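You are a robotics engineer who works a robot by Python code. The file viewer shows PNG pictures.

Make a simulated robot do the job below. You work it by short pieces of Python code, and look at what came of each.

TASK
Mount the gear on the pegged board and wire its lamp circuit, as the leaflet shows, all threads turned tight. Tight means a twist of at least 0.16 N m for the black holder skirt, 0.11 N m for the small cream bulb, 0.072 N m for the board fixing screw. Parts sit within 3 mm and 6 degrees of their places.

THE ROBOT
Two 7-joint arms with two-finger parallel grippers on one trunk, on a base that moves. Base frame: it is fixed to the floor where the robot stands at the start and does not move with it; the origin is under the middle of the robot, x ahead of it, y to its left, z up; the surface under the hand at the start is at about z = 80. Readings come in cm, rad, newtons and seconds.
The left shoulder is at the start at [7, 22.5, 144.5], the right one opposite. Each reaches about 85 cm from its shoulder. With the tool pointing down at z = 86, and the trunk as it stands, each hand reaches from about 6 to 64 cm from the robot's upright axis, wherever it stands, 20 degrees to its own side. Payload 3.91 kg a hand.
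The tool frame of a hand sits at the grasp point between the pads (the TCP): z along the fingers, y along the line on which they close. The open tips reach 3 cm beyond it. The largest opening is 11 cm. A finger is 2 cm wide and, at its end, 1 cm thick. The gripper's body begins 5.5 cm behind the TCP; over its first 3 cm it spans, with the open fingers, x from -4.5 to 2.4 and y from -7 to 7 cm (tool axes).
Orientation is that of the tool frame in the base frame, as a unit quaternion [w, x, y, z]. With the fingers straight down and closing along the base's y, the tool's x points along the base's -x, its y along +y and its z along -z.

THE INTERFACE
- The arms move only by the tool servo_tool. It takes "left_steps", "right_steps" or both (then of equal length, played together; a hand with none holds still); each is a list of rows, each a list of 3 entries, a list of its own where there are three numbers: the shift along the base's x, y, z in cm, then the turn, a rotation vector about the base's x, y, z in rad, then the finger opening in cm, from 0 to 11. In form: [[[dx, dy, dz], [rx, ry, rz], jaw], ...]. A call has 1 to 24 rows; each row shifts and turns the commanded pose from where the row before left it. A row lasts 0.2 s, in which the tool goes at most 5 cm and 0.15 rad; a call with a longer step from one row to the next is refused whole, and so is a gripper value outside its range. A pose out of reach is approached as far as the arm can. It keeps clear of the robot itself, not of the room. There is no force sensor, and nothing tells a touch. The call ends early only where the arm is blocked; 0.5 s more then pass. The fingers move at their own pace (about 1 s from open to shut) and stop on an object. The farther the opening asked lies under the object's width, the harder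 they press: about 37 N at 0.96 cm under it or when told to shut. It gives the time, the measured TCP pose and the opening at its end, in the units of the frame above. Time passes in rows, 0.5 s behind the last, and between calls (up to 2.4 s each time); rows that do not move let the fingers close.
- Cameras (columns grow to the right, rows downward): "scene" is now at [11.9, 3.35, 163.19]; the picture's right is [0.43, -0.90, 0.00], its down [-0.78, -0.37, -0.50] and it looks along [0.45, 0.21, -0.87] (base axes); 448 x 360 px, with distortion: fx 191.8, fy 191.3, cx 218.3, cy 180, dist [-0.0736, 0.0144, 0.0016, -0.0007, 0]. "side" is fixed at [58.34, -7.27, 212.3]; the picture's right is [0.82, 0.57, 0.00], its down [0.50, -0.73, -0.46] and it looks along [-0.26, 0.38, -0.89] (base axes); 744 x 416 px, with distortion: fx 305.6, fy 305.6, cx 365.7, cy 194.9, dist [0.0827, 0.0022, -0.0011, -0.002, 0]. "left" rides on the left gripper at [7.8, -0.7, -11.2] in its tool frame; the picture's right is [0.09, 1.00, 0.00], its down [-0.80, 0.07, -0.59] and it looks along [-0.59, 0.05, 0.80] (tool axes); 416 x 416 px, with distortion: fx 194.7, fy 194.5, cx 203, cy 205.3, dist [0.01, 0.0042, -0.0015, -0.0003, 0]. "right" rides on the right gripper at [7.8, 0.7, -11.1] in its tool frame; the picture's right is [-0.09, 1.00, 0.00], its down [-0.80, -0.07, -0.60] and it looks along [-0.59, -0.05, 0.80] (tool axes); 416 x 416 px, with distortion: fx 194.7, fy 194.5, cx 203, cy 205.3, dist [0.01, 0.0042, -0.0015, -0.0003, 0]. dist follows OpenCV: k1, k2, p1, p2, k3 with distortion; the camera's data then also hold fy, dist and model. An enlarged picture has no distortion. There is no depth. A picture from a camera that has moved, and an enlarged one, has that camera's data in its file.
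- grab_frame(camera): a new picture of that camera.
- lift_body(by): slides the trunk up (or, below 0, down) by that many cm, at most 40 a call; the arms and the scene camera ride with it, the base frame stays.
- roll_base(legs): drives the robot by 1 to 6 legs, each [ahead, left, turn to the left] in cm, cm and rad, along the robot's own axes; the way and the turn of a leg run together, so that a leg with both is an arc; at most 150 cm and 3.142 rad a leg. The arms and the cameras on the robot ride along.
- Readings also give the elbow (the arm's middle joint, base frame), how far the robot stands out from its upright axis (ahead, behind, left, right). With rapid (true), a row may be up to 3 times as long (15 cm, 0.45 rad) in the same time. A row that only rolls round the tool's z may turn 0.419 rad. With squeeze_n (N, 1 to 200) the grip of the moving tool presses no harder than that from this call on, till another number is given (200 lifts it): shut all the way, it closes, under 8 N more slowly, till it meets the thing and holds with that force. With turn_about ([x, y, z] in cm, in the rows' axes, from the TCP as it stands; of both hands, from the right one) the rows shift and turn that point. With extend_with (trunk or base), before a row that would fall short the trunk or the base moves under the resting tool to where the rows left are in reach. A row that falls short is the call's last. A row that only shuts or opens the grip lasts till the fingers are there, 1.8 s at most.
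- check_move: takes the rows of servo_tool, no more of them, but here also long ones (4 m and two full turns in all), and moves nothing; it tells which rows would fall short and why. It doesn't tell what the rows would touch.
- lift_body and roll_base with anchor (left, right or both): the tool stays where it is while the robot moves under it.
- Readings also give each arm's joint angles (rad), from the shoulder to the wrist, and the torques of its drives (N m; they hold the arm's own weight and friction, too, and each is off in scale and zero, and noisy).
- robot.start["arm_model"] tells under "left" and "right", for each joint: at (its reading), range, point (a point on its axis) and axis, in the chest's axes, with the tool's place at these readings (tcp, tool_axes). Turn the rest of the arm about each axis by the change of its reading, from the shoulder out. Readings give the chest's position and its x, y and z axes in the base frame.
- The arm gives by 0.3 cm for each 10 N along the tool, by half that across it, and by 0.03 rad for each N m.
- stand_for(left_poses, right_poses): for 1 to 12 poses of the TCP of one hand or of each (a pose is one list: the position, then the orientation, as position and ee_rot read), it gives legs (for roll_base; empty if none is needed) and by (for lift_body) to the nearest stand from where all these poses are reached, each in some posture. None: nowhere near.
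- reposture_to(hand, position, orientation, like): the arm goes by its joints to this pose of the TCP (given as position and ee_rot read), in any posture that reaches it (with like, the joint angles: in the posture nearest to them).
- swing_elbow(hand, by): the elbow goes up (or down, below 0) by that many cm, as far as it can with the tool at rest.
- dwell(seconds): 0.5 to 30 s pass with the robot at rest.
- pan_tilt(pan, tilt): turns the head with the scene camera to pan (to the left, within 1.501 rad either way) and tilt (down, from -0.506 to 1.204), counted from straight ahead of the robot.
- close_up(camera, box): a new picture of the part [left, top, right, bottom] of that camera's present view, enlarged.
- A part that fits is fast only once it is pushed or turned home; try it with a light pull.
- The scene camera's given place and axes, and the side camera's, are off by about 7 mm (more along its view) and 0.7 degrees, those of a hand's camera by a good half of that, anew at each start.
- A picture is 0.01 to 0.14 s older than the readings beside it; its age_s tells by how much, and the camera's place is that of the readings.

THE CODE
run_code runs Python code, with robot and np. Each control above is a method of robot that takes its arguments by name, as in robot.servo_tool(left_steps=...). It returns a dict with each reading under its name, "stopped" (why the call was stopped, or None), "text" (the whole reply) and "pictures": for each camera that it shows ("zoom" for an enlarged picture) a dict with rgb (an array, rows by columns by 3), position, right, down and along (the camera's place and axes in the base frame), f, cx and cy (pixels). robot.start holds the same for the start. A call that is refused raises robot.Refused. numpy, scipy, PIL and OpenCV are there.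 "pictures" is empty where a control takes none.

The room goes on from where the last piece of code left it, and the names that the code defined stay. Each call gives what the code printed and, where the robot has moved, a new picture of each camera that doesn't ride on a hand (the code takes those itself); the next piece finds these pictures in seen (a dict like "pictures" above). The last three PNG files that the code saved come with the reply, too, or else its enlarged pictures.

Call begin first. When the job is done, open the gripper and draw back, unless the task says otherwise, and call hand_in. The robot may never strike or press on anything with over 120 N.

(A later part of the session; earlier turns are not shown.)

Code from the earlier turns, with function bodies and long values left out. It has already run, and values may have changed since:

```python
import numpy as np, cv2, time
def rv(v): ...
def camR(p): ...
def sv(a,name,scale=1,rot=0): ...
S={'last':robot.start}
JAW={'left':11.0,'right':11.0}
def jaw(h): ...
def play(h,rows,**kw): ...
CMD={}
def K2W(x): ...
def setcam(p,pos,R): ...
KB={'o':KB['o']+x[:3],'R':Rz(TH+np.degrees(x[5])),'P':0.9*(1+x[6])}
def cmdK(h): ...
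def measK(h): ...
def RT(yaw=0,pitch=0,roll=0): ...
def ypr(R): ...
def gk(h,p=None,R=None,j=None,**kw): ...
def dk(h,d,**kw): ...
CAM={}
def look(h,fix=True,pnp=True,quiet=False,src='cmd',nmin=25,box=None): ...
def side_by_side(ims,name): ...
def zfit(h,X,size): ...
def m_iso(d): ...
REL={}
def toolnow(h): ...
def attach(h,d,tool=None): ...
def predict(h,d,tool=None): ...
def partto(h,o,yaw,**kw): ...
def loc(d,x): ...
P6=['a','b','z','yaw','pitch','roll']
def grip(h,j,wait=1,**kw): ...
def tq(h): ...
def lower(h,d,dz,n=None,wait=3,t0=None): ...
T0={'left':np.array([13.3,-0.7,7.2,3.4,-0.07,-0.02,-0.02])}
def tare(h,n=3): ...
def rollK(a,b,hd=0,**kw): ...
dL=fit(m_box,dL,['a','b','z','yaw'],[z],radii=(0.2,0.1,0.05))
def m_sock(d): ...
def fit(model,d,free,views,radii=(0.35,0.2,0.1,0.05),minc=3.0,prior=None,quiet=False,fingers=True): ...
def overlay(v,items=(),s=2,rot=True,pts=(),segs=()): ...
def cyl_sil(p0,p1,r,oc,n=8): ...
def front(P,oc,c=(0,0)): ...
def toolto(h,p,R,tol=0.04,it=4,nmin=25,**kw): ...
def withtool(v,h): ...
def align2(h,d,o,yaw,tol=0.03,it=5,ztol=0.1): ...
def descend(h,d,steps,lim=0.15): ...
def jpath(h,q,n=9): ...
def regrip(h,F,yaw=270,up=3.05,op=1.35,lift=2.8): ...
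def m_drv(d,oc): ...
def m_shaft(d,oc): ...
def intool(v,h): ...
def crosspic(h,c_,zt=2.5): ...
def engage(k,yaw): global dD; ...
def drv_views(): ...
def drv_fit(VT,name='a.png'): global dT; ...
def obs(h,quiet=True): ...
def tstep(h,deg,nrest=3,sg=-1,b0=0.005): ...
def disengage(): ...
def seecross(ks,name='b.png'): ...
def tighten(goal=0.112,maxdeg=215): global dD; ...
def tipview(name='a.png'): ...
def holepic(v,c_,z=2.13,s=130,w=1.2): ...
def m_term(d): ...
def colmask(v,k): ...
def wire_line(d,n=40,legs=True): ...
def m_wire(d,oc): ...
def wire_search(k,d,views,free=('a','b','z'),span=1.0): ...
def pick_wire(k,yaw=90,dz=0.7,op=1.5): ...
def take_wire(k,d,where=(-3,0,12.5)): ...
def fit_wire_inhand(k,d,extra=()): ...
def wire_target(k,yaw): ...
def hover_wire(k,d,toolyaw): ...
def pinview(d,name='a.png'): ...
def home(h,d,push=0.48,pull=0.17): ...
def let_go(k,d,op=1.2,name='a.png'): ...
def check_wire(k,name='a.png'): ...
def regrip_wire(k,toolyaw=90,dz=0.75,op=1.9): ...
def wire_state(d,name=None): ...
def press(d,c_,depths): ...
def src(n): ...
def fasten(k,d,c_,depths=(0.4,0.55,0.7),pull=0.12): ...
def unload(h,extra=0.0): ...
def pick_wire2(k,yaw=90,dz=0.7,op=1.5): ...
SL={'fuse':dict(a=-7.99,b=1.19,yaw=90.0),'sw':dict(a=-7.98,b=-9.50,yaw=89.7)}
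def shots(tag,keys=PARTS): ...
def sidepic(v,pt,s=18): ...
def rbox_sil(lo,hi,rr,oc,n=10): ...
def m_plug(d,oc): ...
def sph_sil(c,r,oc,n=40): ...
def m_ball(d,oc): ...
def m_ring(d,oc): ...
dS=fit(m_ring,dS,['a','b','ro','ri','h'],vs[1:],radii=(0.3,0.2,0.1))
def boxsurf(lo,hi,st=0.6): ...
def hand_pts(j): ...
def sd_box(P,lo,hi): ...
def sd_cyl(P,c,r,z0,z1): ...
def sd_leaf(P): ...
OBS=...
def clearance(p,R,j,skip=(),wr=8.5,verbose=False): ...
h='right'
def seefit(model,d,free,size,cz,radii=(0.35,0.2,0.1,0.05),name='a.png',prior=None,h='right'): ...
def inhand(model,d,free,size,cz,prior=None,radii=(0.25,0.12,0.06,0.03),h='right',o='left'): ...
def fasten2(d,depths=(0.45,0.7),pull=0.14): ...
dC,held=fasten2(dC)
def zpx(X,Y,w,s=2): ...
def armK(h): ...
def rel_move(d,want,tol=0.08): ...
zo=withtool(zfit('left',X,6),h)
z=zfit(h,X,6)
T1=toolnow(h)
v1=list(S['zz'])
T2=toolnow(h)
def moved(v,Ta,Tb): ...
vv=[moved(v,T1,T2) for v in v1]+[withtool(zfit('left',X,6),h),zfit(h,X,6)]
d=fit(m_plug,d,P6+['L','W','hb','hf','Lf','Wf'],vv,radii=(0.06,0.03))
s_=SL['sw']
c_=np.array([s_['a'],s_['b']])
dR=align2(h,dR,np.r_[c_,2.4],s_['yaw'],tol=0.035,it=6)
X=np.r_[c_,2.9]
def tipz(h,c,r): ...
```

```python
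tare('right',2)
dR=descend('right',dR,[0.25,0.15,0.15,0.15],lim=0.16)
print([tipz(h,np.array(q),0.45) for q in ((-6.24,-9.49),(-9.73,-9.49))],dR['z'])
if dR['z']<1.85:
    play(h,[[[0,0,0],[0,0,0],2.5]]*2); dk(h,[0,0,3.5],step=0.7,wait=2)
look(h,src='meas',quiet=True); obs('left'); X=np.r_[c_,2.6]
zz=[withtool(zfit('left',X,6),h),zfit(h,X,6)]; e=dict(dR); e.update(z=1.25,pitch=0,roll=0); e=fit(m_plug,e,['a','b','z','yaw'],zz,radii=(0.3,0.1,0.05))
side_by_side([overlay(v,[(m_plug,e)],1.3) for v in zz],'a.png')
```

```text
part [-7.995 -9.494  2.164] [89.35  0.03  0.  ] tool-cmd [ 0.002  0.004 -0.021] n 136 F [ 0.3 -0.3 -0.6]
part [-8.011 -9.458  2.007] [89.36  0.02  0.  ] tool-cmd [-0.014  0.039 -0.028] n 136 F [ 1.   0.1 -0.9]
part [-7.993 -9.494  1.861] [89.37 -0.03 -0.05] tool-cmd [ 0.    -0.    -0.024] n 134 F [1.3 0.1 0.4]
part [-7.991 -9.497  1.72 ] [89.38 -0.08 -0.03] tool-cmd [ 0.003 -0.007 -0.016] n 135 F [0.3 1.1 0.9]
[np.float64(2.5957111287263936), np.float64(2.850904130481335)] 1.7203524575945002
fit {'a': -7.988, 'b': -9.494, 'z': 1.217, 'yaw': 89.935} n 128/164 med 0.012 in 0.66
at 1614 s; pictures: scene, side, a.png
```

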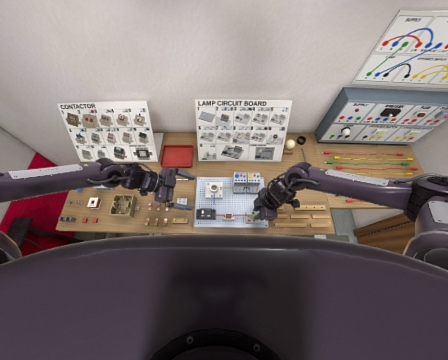

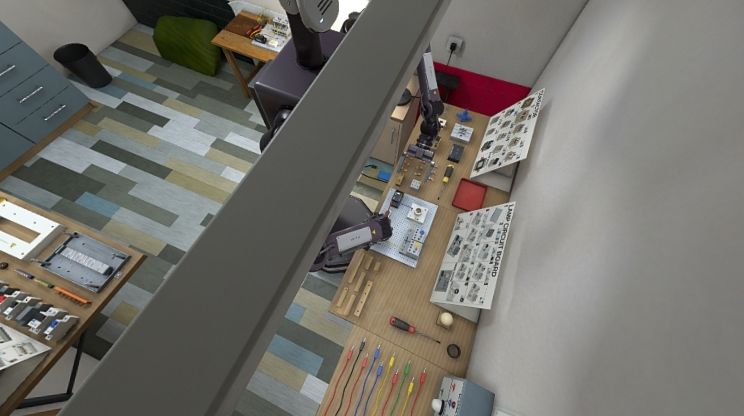

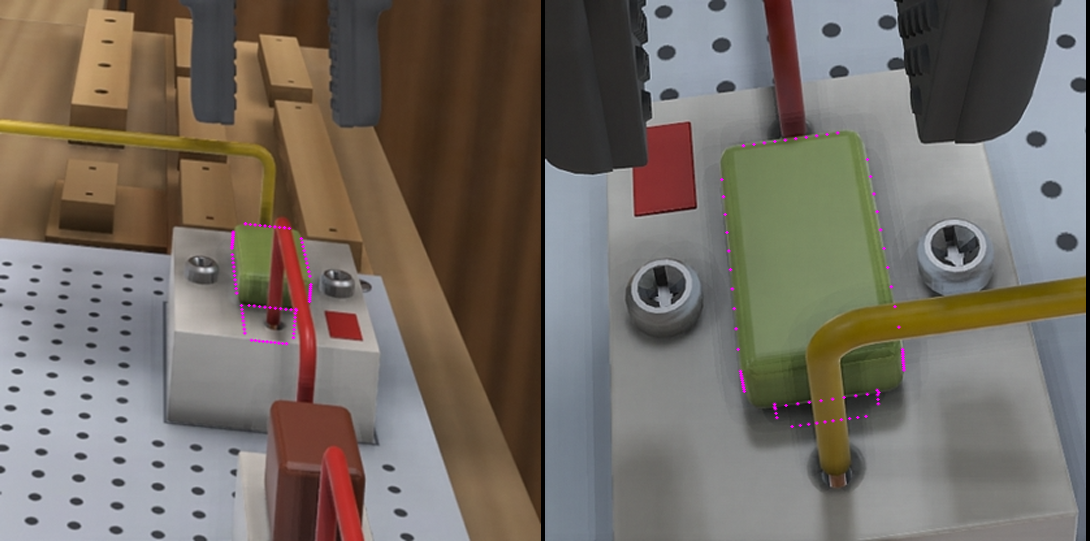

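```python
dR=e
gk(h,np.r_[c_,10],89.8,0,wait=3); toolto(h,np.r_[c_,9.0],89.8,tol=0.08); toolto(h,np.r_[c_,6.35],89.8,tol=0.08,step=1)
tare(h,2); attach(h,dR); dd=dict(dR)
dd=descend(h,dd,[0.2,0.15,0.15,0.15],lim=0.2)
over=toolnow(h)[0][2]-cmdK(h)[0][2]
dd=lower(h,dd,0.45-over,n=2,wait=2); dd=lower(h,dd,0.25,n=2,wait=3); print(toolnow(h)[0])
dk(h,[0,0,2.0],step=0.7); grip(h,2.6,2)
toolto(h,np.r_[c_,7],89.8,tol=0.06); toolto(h,np.r_[c_,5.66],89.8,tol=0.05,step=0.7)
tare(h,2); grip(h,0,2,squeeze_n=200); look(h,fix=False,quiet=True,src='meas'); attach(h,dR); print(toolnow(h)[0]-cmdK(h)[0])
dR,held=fasten2(dR,depths=(0.1,))
sv(overlay(zfit(h,np.r_[c_,2.6],6),[(m_plug,dR)],1.3),'a.png')
```

```text
toolto err [ 0.03  0.02 -0.04] n 172 tries 1
toolto err [-0.053  0.028  0.022] n 139 tries 1
part [-7.976 -9.436  1.074] [89.92  0.01 -0.03] tool-cmd [0.009 0.059 0.058] n 140 F [ 1.   0.5 -0.5]
part [-7.955 -9.513  0.947] [89.9   0.04 -0.06] tool-cmd [ 0.028 -0.016  0.08 ] n 132 F [ 0.3 -1.9  1.8]
part [-7.953 -9.513  0.943] [89.91  0.05 -0.08] tool-cmd [ 0.028 -0.015  0.227] n 132 F [-0.4 -2.1  4. ]
resistance
part [-7.951 -9.509  0.944] [89.92  0.06 -0.08] tool-cmd [ 0.03 -0.01  0.45] n 133 F [-1.6 -3.4 11. ]
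part [-7.95  -9.51   0.939] [89.94  0.1  -0.09] tool-cmd [ 0.03  -0.007  0.696] n 135 F [-2.7 -5.3 19.3]
[-8.003 -9.479  6.094]
right jaw 2.58
toolto err [-0.015 -0.027  0.021] n 131 tries 1
toolto err [-0.041  0.036 -0.041] n 116 tries 3
right jaw 1.69
[ 0.045 -0.056  0.026]
part [-7.992 -9.492  1.219] [89.95  0.01  0.01] tool-cmd [ 0.041 -0.054  0.102] n 116 F [ 1.5 -1.1  1.4]
part [-7.993 -9.492  1.219] [89.95  0.01  0.  ] tool-cmd [ 0.04  -0.054  0.046] n 116 F [ 1.9 -1.4  0.9]
part [-7.989 -9.494  1.217] [89.95 -0.   -0.01] tool-cmd [ 0.044 -0.056 -0.001] n 116 F [ 1.7 -1.8  1.6]
part [-7.99  -9.49   1.218] [89.95  0.01  0.04] tool-cmd [ 0.046 -0.051 -0.051] n 118 F [ 1.3 -0.9 -6.5]
part [-7.99  -9.489  1.218] [89.95 -0.    0.05] tool-cmd [ 0.047 -0.051 -0.1  ] n 118 F [ 0. -2. -4.]
part [-7.982 -9.456  1.489] [89.92 -0.01  0.01] tool-cmd [ 0.051 -0.019  0.121] n 119 F [-1.9 -2.4  0.9]
rise 0.272 over 0.121 held False
at 1636 s; pictures: scene, side, a.png
```

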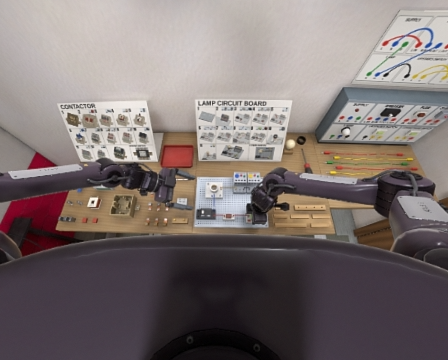

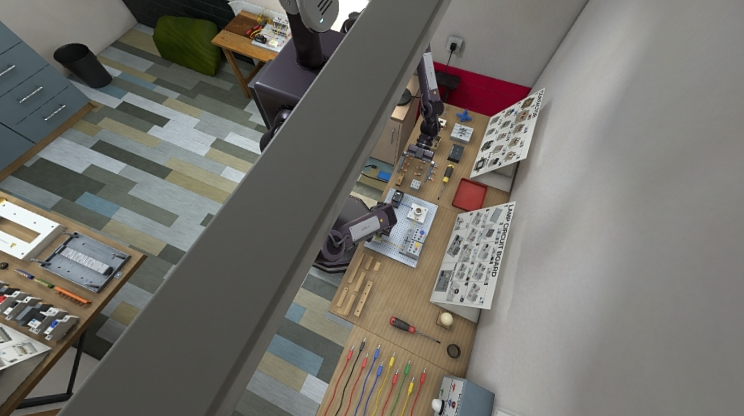

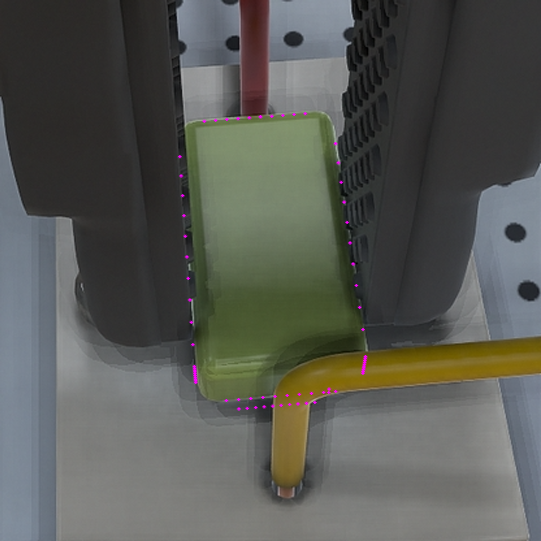

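```python
dR=lower(h,dR,0.2,wait=2)
dR=lower(h,dR,0.15,wait=2)
dR,held=fasten2(dR,depths=(0.4,0.6),pull=0.1)
sv(overlay(zfit(h,np.r_[c_,2.6],6),[(m_plug,dR)],1.3),'a.png')
```

```text
part [-8.014 -9.453  1.244] [89.96  0.03  0.04] tool-cmd [ 0.022 -0.013  0.075] n 118 F [-0.3 -3.3  2. ]
part [-8.01  -9.452  1.202] [89.96  0.02  0.02] tool-cmd [ 0.024 -0.012  0.183] n 117 F [-0.1 -3.7  4.5]
part [-8.008 -9.447  1.197] [89.99  0.05  0.03] tool-cmd [ 0.028 -0.005  0.395] n 117 F [-1.7 -5.6 10.6]
part [-8.002 -9.442  1.199] [90.02  0.09  0.04] tool-cmd [0.034 0.002 0.602] n 116 F [-2.5 -5.6 16. ]
part [-7.996 -9.441  1.203] [90.01  0.06  0.05] tool-cmd [0.041 0.002 0.275] n 117 F [-0.6 -3.6  9. ]
part [-7.996 -9.45   1.23 ] [89.94  0.07  0.06] tool-cmd [ 0.042 -0.006  0.026] n 117 F [ 2.1 -1.4 -1.6]
part [-8.015 -9.45   1.309] [89.93  0.04  0.04] tool-cmd [ 0.021 -0.009  0.055] n 117 F [ 0.3 -1.3 -1.5]
rise 0.079 over 0.055 held False
at 1641 s; pictures: scene, side, a.png
```

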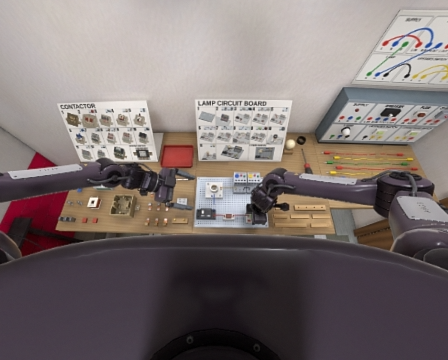

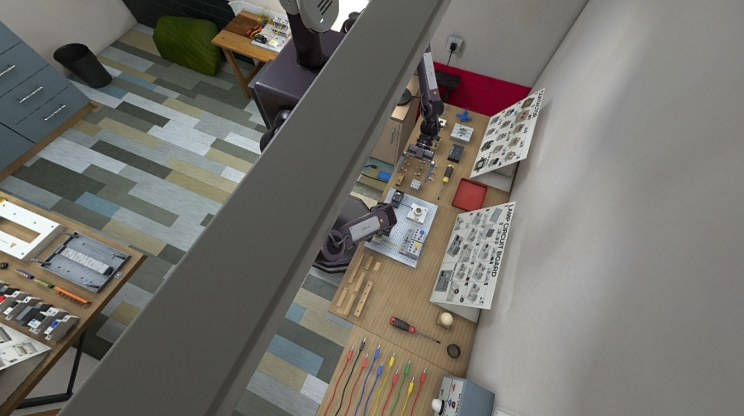

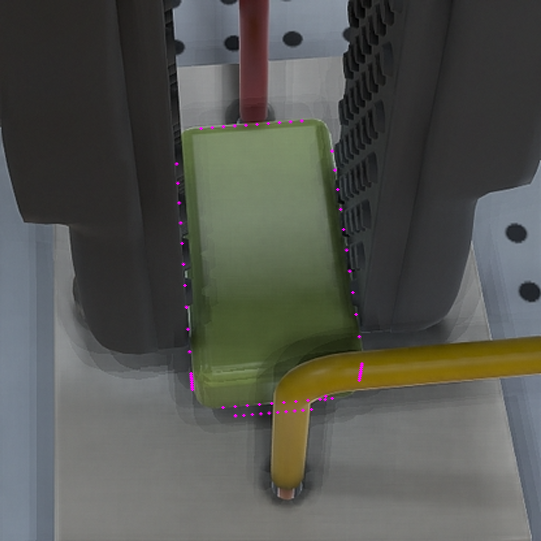

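```python
dR=lower(h,dR,-0.6,wait=1); dR=lower(h,dR,-0.6,wait=2)
look(h,quiet=True); obs('left'); d=predict(h,dR); X=loc(d,[0,0,1])
vv=[withtool(zfit('left',X,6),h),zfit(h,X,6)]
d=fit(m_plug,d,P6,vv,radii=(0.1,0.05,0.03),prior={'pitch':(d['pitch'],0.5),'roll':(d['roll'],0.5),'yaw':(d['yaw'],0.5)}); attach(h,d); dR=d; print(REL[h][0])
c_=np.array([-7.988,-9.494])
dR=align2(h,dR,np.r_[c_,2.35],89.85,tol=0.035,it=6)
tare('right',2)
dR=descend('right',dR,[0.25,0.2,0.2,0.2,0.15,0.15,0.15,0.1],lim=0.2)
dR,held=fasten2(dR,depths=(0.4,0.6),pull=0.085)
sv(overlay(zfit(h,np.r_[c_,2.6],6),[(m_plug,dR)],1.3),'a.png')
```

```text
part [-8.012 -9.452  1.949] [89.95  0.04  0.04] tool-cmd [ 0.023 -0.01   0.096] n 125 F [-0.1 -1.7 -0.7]
part [-8.006 -9.348  2.546] [89.94 -0.04  0.02] tool-cmd [0.029 0.087 0.093] n 129 F [-1.  -1.8  0.7]
fit {'a': -8.002, 'b': -9.354, 'z': 2.541, 'yaw': 90.098, 'pitch': 0.522, 'roll': 0.477} n 93/106 med 0.005 in 0.85
[-0.047  0.007  4.431]
err [-0.031 -0.023  0.024] [-0.25  0.01  0.05] n 124 tries 1
part [-8.016 -9.535  2.094] [89.6   0.02  0.06] tool-cmd [ 0.004 -0.017 -0.03 ] n 124 F [-0.8 -1.9  2.1]
part [-8.021 -9.53   1.91 ] [89.62 -0.04  0.04] tool-cmd [-0.003 -0.016 -0.014] n 122 F [-0.9 -0.6  3.8]
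part [-8.018 -9.527  1.644] [89.63 -0.04  0.04] tool-cmd [ 0.    -0.014 -0.08 ] n 116 F [0.7 1.7 0.8]
part [-8.004 -9.538  1.463] [89.59 -0.17  0.03] tool-cmd [ 0.013 -0.035 -0.061] n 116 F [-0.2  1.8  2.2]
part [-7.986 -9.538  1.35 ] [89.56 -0.19  0.02] tool-cmd [ 0.031 -0.036 -0.025] n 117 F [0.3 2.8 2.8]
part [-7.965 -9.537  1.236] [89.55 -0.2   0.03] tool-cmd [ 0.052 -0.035  0.011] n 117 F [-0.6  3.4  2.3]
part [-7.983 -9.483  1.211] [89.52 -0.15  0.04] tool-cmd [0.035 0.022 0.136] n 117 F [-0.1  3.3  5.9]
part [-7.981 -9.484  1.211] [89.53 -0.14  0.08] tool-cmd [0.039 0.022 0.236] n 117 F [-2.4  1.  10.2]
resistance
part [-7.981 -9.484  1.21 ] [89.54 -0.12  0.11] tool-cmd [0.042 0.023 0.399] n 117 F [-0.6  2.2 11.5]
part [-7.984 -9.485  1.21 ] [89.57 -0.12  0.11] tool-cmd [0.039 0.022 0.6  ] n 116 F [-1.8  1.  17.2]
part [-7.98  -9.484  1.211] [89.55 -0.14  0.1 ] tool-cmd [0.042 0.021 0.271] n 117 F [-1.7  2.2 10.9]
part [-7.98  -9.484  1.211] [89.54 -0.16  0.1 ] tool-cmd [0.042 0.02  0.   ] n 117 F [-0.9  3.2  4.5]
part [-7.983 -9.485  1.212] [89.54 -0.17  0.09] tool-cmd [ 0.038  0.018 -0.049] n 115 F [-0.1  3.3  1.8]
part [-7.98  -9.485  1.211] [89.53 -0.17  0.09] tool-cmd [ 0.042  0.018 -0.1  ] n 117 F [0.1 3.7 1.2]
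rise -0.000 over -0.100 held True
at 1657 s; pictures: scene, side, a.png
```

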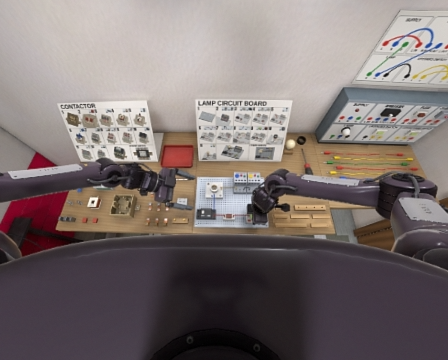

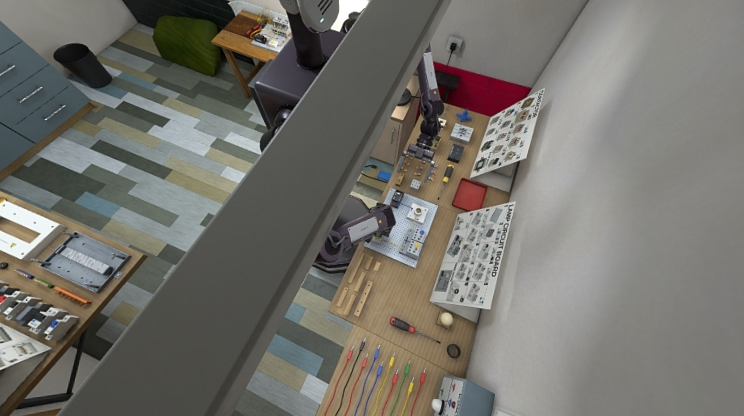

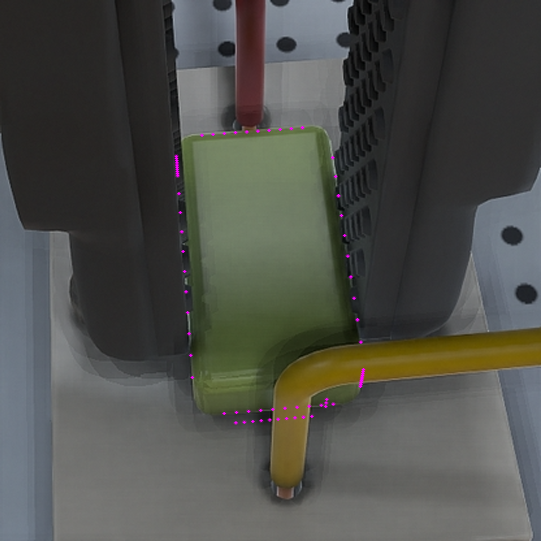

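```python
dR=lower(h,dR,0.35,wait=2)
unload('right',0.05); look(h,fix=False,quiet=True,src='meas'); print(predict(h,dR)['z'],toolnow(h)[0]-cmdK(h)[0])
play(h,[[[0,0,0],[0,0,0],2.6]]*2); dk(h,[0,0,4],step=1,wait=2)
c_=np.array([-7.99,1.19])
gk(h,np.r_[c_,9.6],90,2.6); toolto(h,np.r_[c_,8.5],90,tol=0.08); toolto(h,np.r_[c_,6.1],90,tol=0.04,step=1,it=6)
tare(h,2); grip(h,0,2,squeeze_n=20); look(h,fix=False,quiet=True,src='meas'); attach(h,dC); print(toolnow(h)[0]-cmdK(h)[0])
dC,held=fasten2(dC,depths=(0.3,),pull=0.085)
```

```text
part [-7.981 -9.485  1.21 ] [89.54 -0.16  0.08] tool-cmd [0.04  0.019 0.25 ] n 117 F [-1.4  1.9  8.9]
1.210866397577158 [ 0.003 -0.003  0.051]
toolto err [ 0.079 -0.042 -0.065] n 203 tries 1
toolto err [-0.04   0.036  0.012] n 189 tries 2
right jaw 1.5
[ 0.051 -0.053  0.057]
part [-7.998  1.201  1.244] [89.83  0.22  0.11] tool-cmd [ 0.053 -0.048  0.3  ] n 192 F [-0.7 -2.   7.1]
part [-7.998  1.201  1.247] [89.82  0.21  0.12] tool-cmd [ 0.054 -0.049  0.138] n 192 F [1.6 1.1 1.4]
part [-7.999  1.2    1.245] [89.81  0.18  0.11] tool-cmd [ 0.053 -0.052 -0.001] n 193 F [ 1.1  1.3 -1.2]
part [-7.999  1.201  1.247] [89.81  0.17  0.1 ] tool-cmd [ 0.052 -0.053 -0.05 ] n 192 F [ 0.4  0.3 -2.1]
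part [-7.999  1.2    1.246] [89.81  0.17  0.12] tool-cmd [ 0.053 -0.054 -0.1  ] n 192 F [ 1.   1.6 -4.4]
rise 0.001 over -0.100 held True
at 1671 s; pictures: scene, side, 4266_zoom.png, 4269_zoom.png, 4272_zoom.png
```

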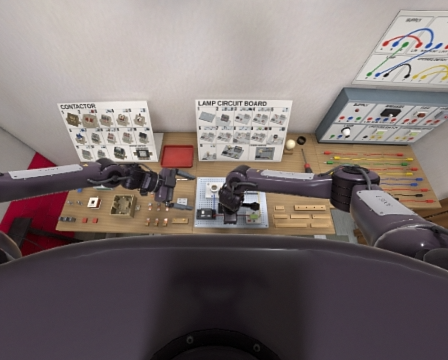

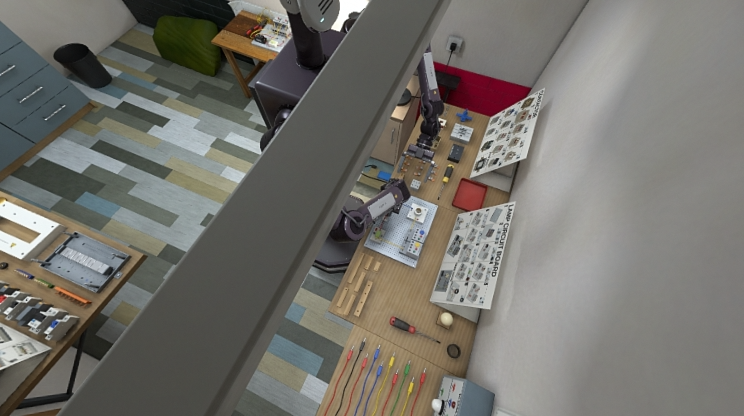

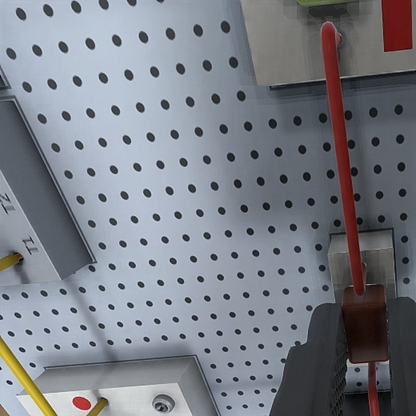

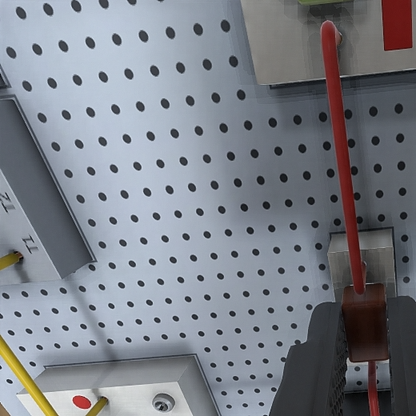

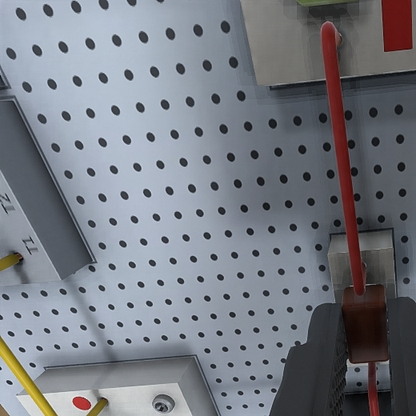

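```python
dC=lower(h,dC,0.3,wait=2); unload('right',0.05)
play(h,[[[0,0,0],[0,0,0],2.8]]*2); dk(h,[0,0,4],step=1); dk(h,[0,0,6])
del OBS['rock']
Rs=RT(-8,-13); tipS=np.array([35.2,-39.03,-0.35]); pS=tipS-3*Rs[:,2]; print(pS)
wS=[np.array([18,-36,19.]),pS+[-4,0,9],pS+[0,0,3.0],pS]
for p0,p1 in zip(wS[:-1],wS[1:]): print([clearance(p0+(p1-p0)*t,Rs,6.2,skip=('table','skirt'))[0] for t in (0.25,0.5,0.75,1)])
gk(h,[-4,-12,20],Rs,6.2,check=True)
look('left',src='meas',quiet=True); gk('left',[-14,32,26],RT(-90,-40),check=True)
rollK(-21,-18)
gk(h,wS[0],Rs,check=True); gk(h,wS[1],Rs,check=True,step=3); gk(h,wS[2],Rs,check=True,step=1.5,wait=3); print(armK(h)[0][3:])
dS.update(ro=2.28,ri=1.83,h=2.17,pitch=0,roll=0)
dS=seefit(m_ring,dS,['a','b'],8,1.2)
```

```text
part [-7.998  1.201  1.246] [89.83  0.2   0.1 ] tool-cmd [ 0.053 -0.05   0.199] n 193 F [-0.5 -1.4  2.9]
[ 34.532 -38.936   2.573]
[('fing/bulb', 9.5), ('fing/bulb', 6.8), ('fing/bulb', 4.7), ('fing/bulb', 3.8)]
[('fing/bulb', 3.3), ('fing/bulb', 3.4), ('wrist/panel', 3.0), ('wrist/panel', 2.6)]
[('wrist/panel', 2.6), ('wrist/panel', 2.6), ('wrist/panel', 2.6), ('body/bulb', 2.3)]
base K [-21.354 -18.114] 0.63
[[  8.453 -52.53   46.927]
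 [ 29.414 -40.894  31.389]
 [ 30.062 -38.437  24.329]
 [ 31.31  -38.609  18.975]]
fit {'a': 35.176, 'b': -39.084} n 104/116 med 0.013 in 0.72
tool [ 34.541 -39.038   5.667] [ -8.109 -13.21   -0.078] part-tool [ 0.636 -0.045 -7.077]
at 1690 s; pictures: scene, side, a.png
```

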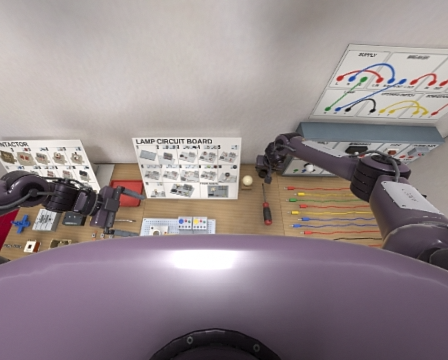

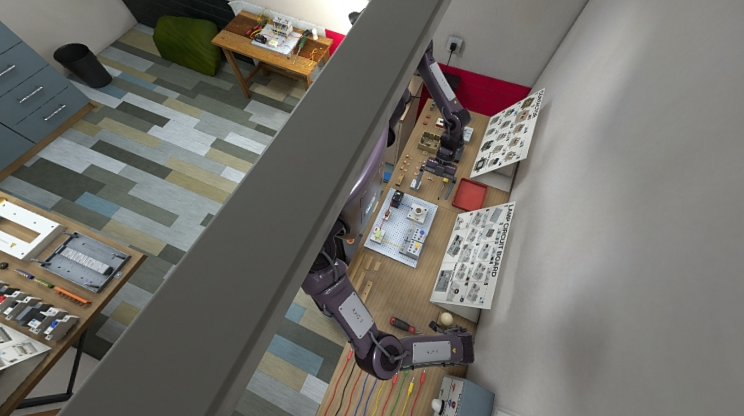

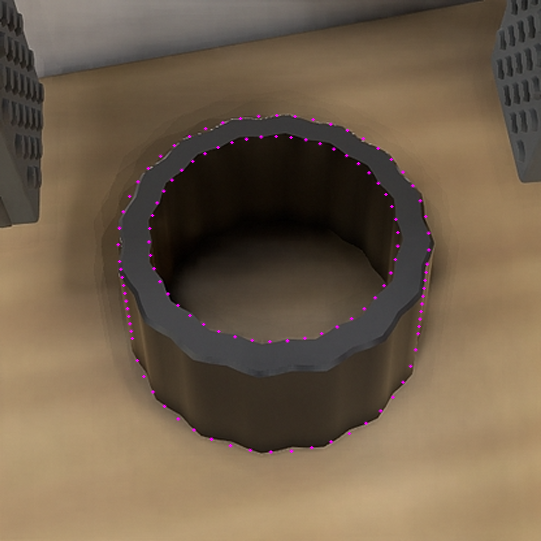

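```python
wantS=np.array([35.2,-39.03,-1.41])-pS+np.r_[0.1*np.cos(np.radians(-8)),0.1*np.sin(np.radians(-8)),0]*-1
rel_move(dS,wantS)
dS=seefit(m_ring,dS,['a','b'],8,1.2,name='b.png')
if rel_move(dS,wantS,0.12): dS=seefit(m_ring,dS,['a','b'],8,1.2,name='b.png')
attach(h,dS)
grip(h,0,2,squeeze_n=7); grip(h,0,2,squeeze_n=25)
dk(h,[0,0,3],step=0.7,wait=2)
look(h,src='meas',quiet=True,fix=False); dS=seefit(m_ring,predict(h,dS),['a','b'],8,1.2,name='a.png')
if 4.1<jaw(h)<4.8:
    gk(h,wS[1],Rs,check=True,step=1.5); gk(h,wS[0],Rs,check=True,step=3,wait=1)
print(jaw(h))
```

```text
move [ 0.067  0.035 -3.093]
fit {'a': 35.224, 'b': -38.988} n 110/116 med 0.016 in 0.70
tool [ 34.757 -38.866   2.527] [ -8.109 -13.21   -0.078] part-tool [ 0.467 -0.122 -3.937]
move [-0.102 -0.042  0.047]
right jaw 4.44
right jaw 4.43
fit {'a': 35.183, 'b': -39.049} n 93/100 med 0.016 in 0.69
tool [ 34.738 -38.964   5.587] [ -7.993 -12.982  -0.085] part-tool [ 0.446 -0.085 -3.938]
4.43
at 1701 s; pictures: scene, side, b.png, a.png
```

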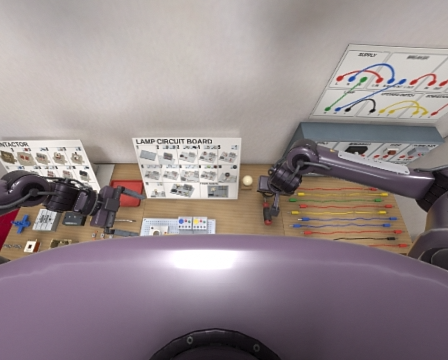

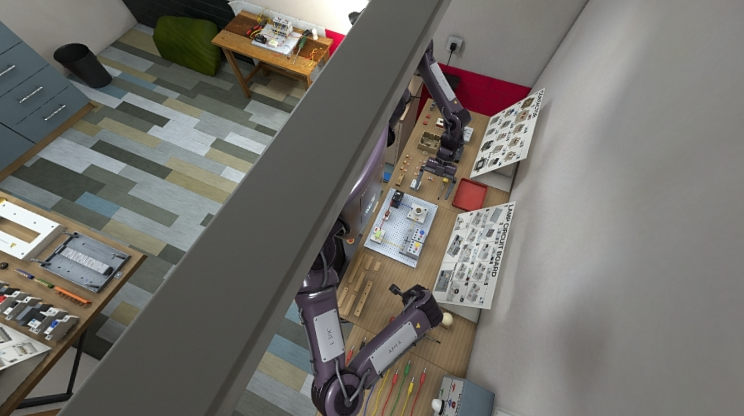

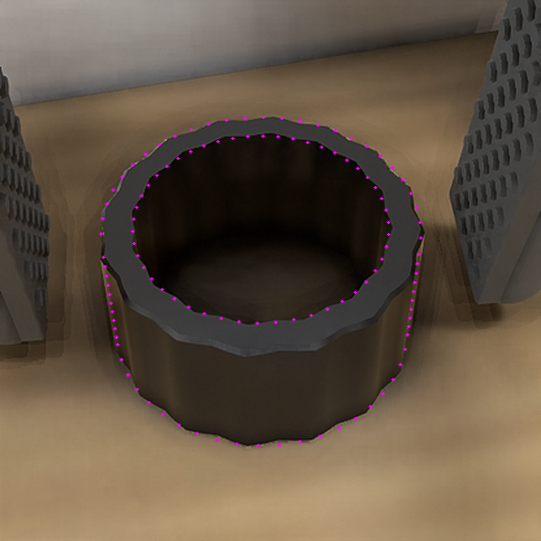

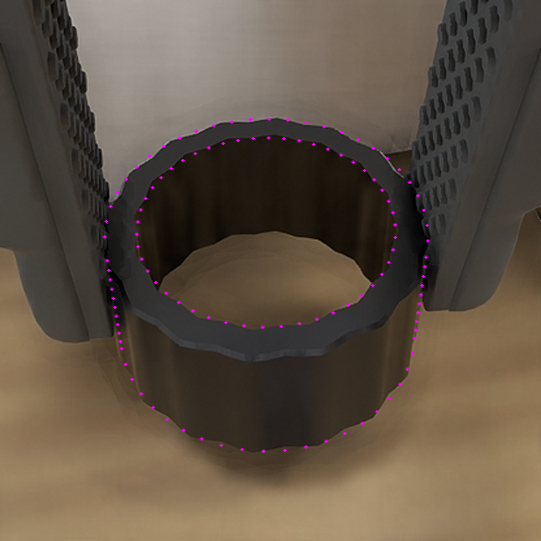

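```python
attach(h,dS)
gk('left',[6,-2,26],RT(-90,-45),check=True) if False else None
print(measK('left')[0])
rollK(-37,17)
print(measK('right')[0],measK('left')[0],S['last']['right_elbow'])
gk('left',[-1,24,19],RT(-90,-54),check=True,wait=1)
gk(h,[-2,1,13],RT(45,-13),wait=3,check=True)
look(h,src='meas',quiet=True); obs('left'); d=predict(h,dS); X=loc(d,[0,0,1]); print({k:round(d[k],2) for k in P6},CAM[h]['n'],CAM['left']['n'])
vv=[withtool(zfit('left',X,7),h),zfit(h,X,7)]
side_by_side([overlay(v,[(m_ring,d)],1.5) for v in vv],'a.png')
```

```text
[ 6.639  8.85  26.077]
base K [-36.474  17.072] 0.4
[ 2.246 -0.972 19.017] [-8.767 44.141 26.027] [34.2, 15.78, 133.12]
{'a': -1.53, 'b': 1.2, 'z': 9.2, 'yaw': 52.89, 'pitch': 0.2, 'roll': 0.28} 285 303
at 1710 s; pictures: scene, side, a.png
```

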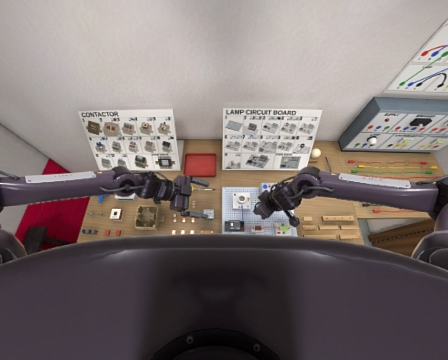

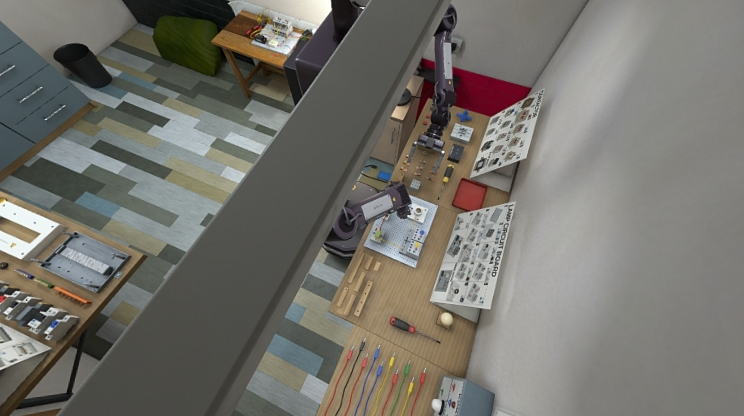

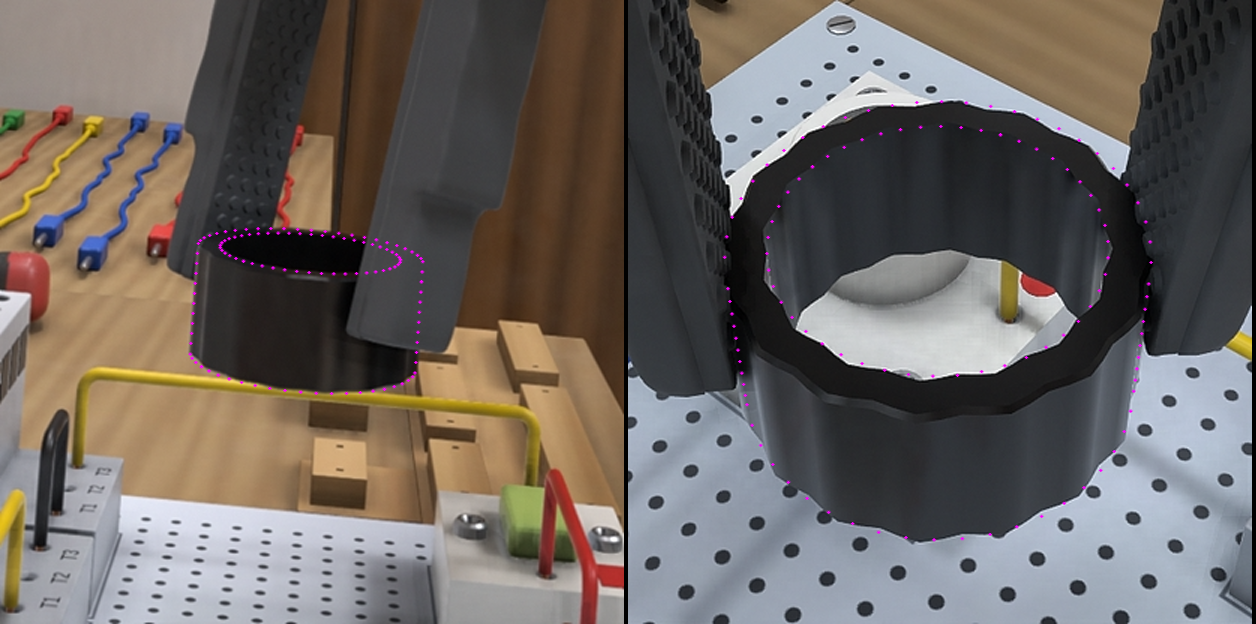

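```python
lib12=r'''
def flute(r,amp,z,n=16,k=4):
    t=(np.arange(n*k)+0.5)*2*np.pi/(n*k); rr=r+amp*np.cos(n*t); dr=-amp*n*np.sin(n*t)
    P=np.c_[rr*np.cos(t),rr*np.sin(t),np.full(len(t),z)]; T=np.c_[dr*np.cos(t)-rr*np.sin(t),dr*np.sin(t)+rr*np.cos(t),0*t]
    return P,T/np.linalg.norm(T,axis=1,keepdims=True)
def m_skirt(d,oc):
    H=d['h']; P1,T1=flute(d['ro'],d['ao'],H-0.03); P2,T2=flute(d['ri'],d['ai'],H); P3,T3=flute(d['ro'],d['ao'],0.03); P4,T4=cyl_sil([0,0,0],[0,0,H],d['ro']+d['ao']*0.5,oc,10); P5,T5=flute(d['ri'],d['ai'],0)
    X=P5+(oc-P5)*((H-P5[:,2])/(oc[2]-P5[:,2]))[:,None]; v5=(np.linalg.norm(X[:,:2],axis=1)<d['ri']-0.12)&(d.get('thru',1)>0)
    v2=(oc[2]-H)/np.linalg.norm(oc[:2])>0.8
    return np.r_[P1,P2,P3,P4,P5],np.r_[T1,T2,T3,T4,T5],[],np.r_[~front(P1,oc),np.full(len(P2),v2),front(P3,oc),np.ones(len(P4),bool),v5]
'''
open('/workdir/lib12.py','w').write(lib12); exec(lib12)
d.update(ao=0.035,ai=0.025,ro=2.26,ri=1.83); best=None
for y0 in np.arange(0,22.5,4.5):
    e=dict(d); e['yaw']=45+y0; e=fit(m_skirt,e,P6+['ro','ri','h'],vv,radii=(0.12,0.06,0.04),quiet=True); print(round(e['yaw'],1),round(e['in'],2))
    if best is None or e['in']>best['in']: best=e
d=fit(m_skirt,best,P6+['ro','ri','h','ao','ai'],vv,radii=(0.05,0.03)); attach(h,d); dS=d; print(REL[h][0])
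side_by_side([overlay(v,[(m_skirt,d)],1.5) for v in vv],'a.png')
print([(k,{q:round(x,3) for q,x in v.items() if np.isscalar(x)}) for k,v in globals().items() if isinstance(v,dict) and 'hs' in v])
```

```text
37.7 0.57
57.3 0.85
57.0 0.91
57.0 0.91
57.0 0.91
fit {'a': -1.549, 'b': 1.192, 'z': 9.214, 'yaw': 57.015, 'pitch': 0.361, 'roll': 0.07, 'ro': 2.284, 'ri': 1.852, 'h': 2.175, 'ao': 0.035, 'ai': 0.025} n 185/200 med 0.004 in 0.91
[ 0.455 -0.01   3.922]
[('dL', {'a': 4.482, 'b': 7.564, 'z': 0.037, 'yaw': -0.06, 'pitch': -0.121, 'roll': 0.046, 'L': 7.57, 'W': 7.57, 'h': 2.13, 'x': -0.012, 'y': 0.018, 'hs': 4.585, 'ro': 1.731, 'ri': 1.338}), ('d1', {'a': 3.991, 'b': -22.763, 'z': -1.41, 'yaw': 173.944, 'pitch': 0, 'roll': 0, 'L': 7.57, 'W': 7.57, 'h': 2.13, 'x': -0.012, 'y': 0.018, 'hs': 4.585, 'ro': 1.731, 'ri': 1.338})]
at 1710 s; pictures: a.png
```

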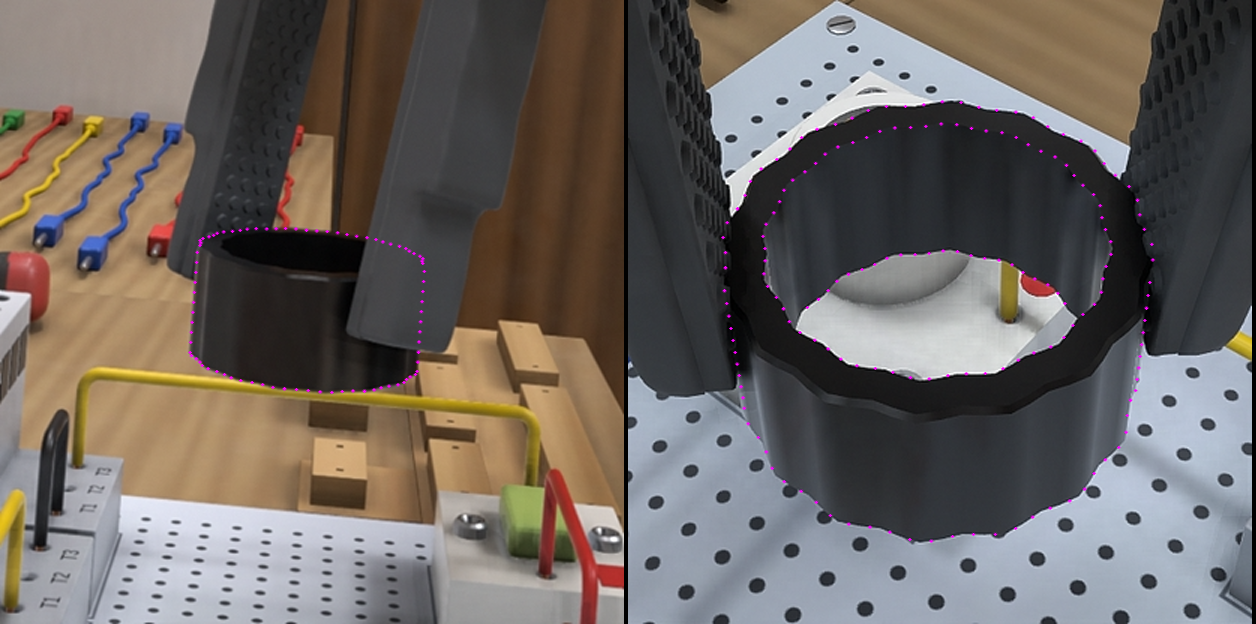

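```python
cS=np.array([4.475,7.57]); yS=57.0
partto(h,np.r_[cS,8],yS,check=True,wait=1)
dS=align2(h,dS,np.r_[cS,6.0],yS,tol=0.1,it=3)
dS=align2(h,dS,np.r_[cS,4.85],yS,tol=0.035,it=6)
obs('left'); X=np.r_[cS,4.8]
vv=[withtool(zfit('left',X,8),h),zfit(h,X,8)]
side_by_side([overlay(v,[(m_skirt,dS),(m_sock,dL)],1.5) for v in vv],'a.png')
```

```text
err [-0.073  0.029 -0.035] [ 0.06  0.15 -0.26] n 132 tries 1
err [ 0.014 -0.014 -0.048] [ 0.06 -0.22  0.04] n 125 tries 1
at 1715 s; pictures: scene, side, a.png
```

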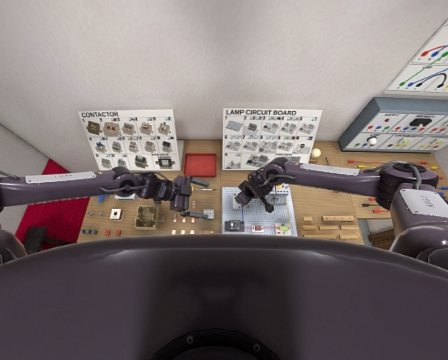

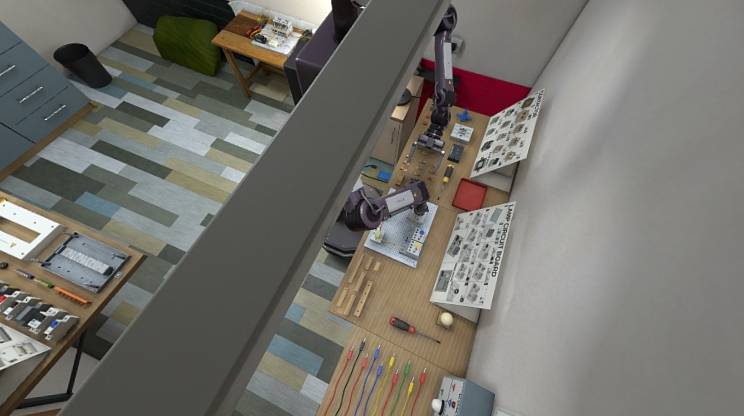

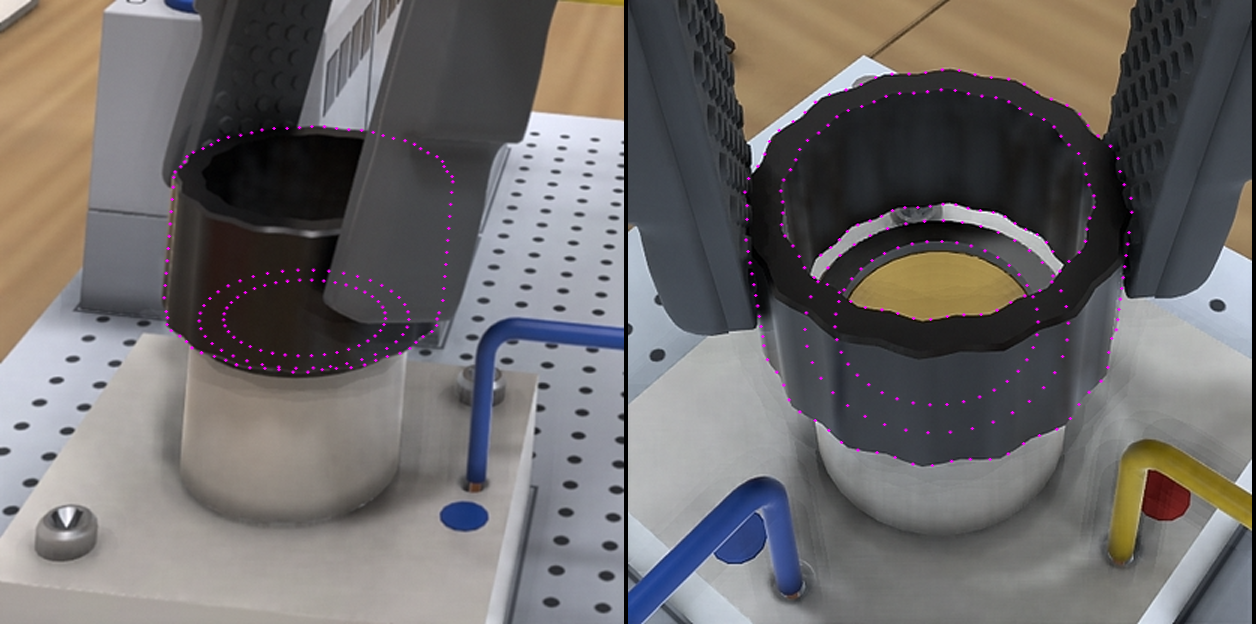

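```python
tare('right',2)
dS=descend('right',dS,[0.2,0.15,0.2,0.25,0.25,0.25,0.2,0.2,0.2,0.2,0.2,0.2,0.15,0.15],lim=0.17)
obs('left'); X=np.r_[cS,4.2]
vv=[withtool(zfit('left',X,8),h),zfit(h,X,8)]
side_by_side([overlay(v,[(m_skirt,dS)],1.5) for v in vv],'a.png')
```

```text
part [4.488 7.584 4.635] [57.03 -0.21  0.05] tool-cmd [-0.     0.029  0.033] n 121 F [ 0. -1. -0.]
part [4.463 7.565 4.484] [57.03 -0.21  0.05] tool-cmd [-0.025  0.009  0.032] n 122 F [ 0.6  0.5 -0.5]
part [4.471 7.593 4.311] [57.01 -0.19  0.04] tool-cmd [-0.018  0.039  0.059] n 120 F [ 0.3 -0.2 -0.6]
part [4.475 7.554 4.041] [57.02 -0.22  0.04] tool-cmd [-0.014 -0.001  0.039] n 122 F [-0.8 -1.8  0. ]
part [4.538 7.566 3.854] [57.05 -0.23  0.03] tool-cmd [0.048 0.009 0.102] n 121 F [ 0.5  0.3 -0.1]
part [4.529 7.53  3.527] [57.04 -0.19  0.03] tool-cmd [ 0.041 -0.024  0.025] n 128 F [0.5 0.4 0.4]
part [4.511 7.551 3.345] [57.03 -0.2   0.04] tool-cmd [ 0.023 -0.003  0.043] n 127 F [-0.1 -0.4  0.1]
part [4.52  7.556 3.154] [57.03 -0.21  0.04] tool-cmd [0.031 0.001 0.052] n 128 F [0.2 0.1 1.8]
part [4.508 7.598 2.976] [57.03 -0.21  0.06] tool-cmd [0.019 0.042 0.074] n 129 F [ 0.8 -0.4 -0. ]
part [4.505 7.595 2.915] [57.05 -0.26  0.06] tool-cmd [0.016 0.036 0.212] n 129 F [ 0.4 -0.3  1.8]
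resistance
at 1723 s; pictures: scene, side, a.png
```

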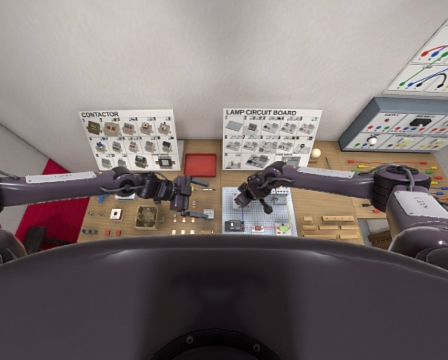

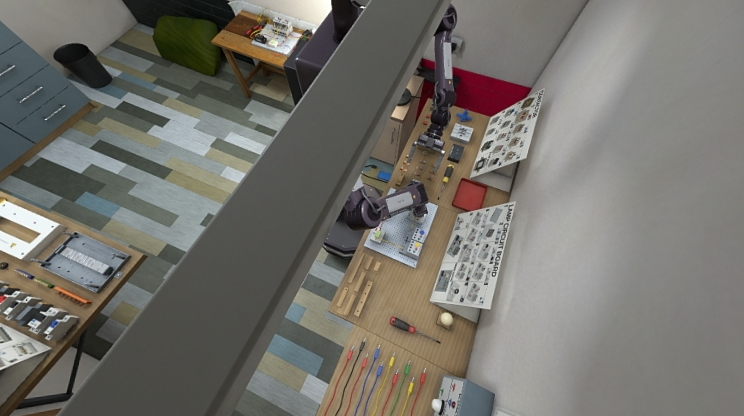

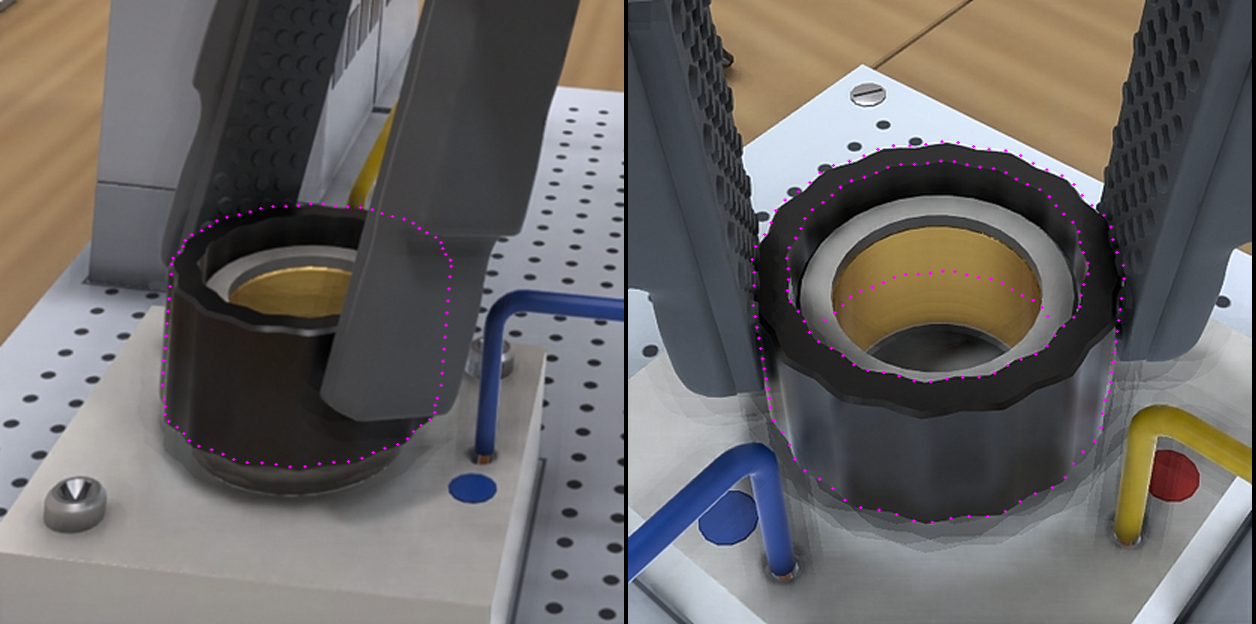

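```python
def turn_axis(h,c,deg,dz=0,n=None,wait=2):
    p,R=CMD[h]; cw=K2W(np.r_[c,0]); ax=KB['R'][:,2]; n=n or max(1,int(np.ceil(abs(np.radians(deg))/0.14))); rows=[]; pp=p.copy()
    for i in range(1,n+1):
        Q=rv(ax*np.radians(deg)*i/n); pn=cw+Q@(p-cw)+ax*dz*i/n; rows.append([(pn-pp).tolist(),(ax*np.radians(deg)/n).tolist(),float(JAW[h])]); pp=pn
    r=play(h,rows+[[[0,0,0],[0,0,0],float(JAW[h])]]*wait); CMD[h]=(pp,Q@R)
    if r['stopped'] or any(w in r['text'] for w in ('short','block','reach')): print(r['text']); raise RuntimeError('turn')
for i in range(2):
    turn_axis(h,np.array([dS['a'],dS['b']]),-7); look(h,fix=False,quiet=True,src='meas'); dS=predict(h,dS)
    print({k:round(dS[k],3) for k in P6},toolnow(h)[0]-cmdK(h)[0],'t7',tq(h)[6]-T0[h][6])
unload(h,0.05)
play(h,[[[0,0,0],[0,0,0],5.4]]*2); dk(h,[0,0,3],step=0.7,wait=2)
def see_skirt(d,name='a.png',free=P6,own=True):
    look(h,src='meas',quiet=True,fix=False); obs('left'); X=loc(d,[0,0,1.1]); d=dict(d); d['thru']=0
    vv=[withtool(zfit('left',X,6.5),h)]+([zfit(h,X,6.5)] if own else [])
    d=fit(m_skirt,d,list(free),vv,radii=(0.15,0.08,0.04))
    if name: side_by_side([overlay(v,[(m_skirt,d)],1.3) for v in vv],name)
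    return d
dS=see_skirt(dS)
```

```text
{'a': 4.506, 'b': 7.596, 'z': 2.911, 'yaw': 50.272, 'pitch': -0.26, 'roll': 0.067} [0.022 0.033 0.208] t7 0.06
{'a': 4.507, 'b': 7.595, 'z': 2.908, 'yaw': 43.417, 'pitch': -0.229, 'roll': 0.064} [0.03  0.029 0.206] t7 0.02
fit {'a': 4.51, 'b': 7.592, 'z': 2.875, 'yaw': 43.815, 'pitch': 0.426, 'roll': 0.04} n 195/213 med 0.005 in 0.85
at 1728 s; pictures: scene, side, a.png
```

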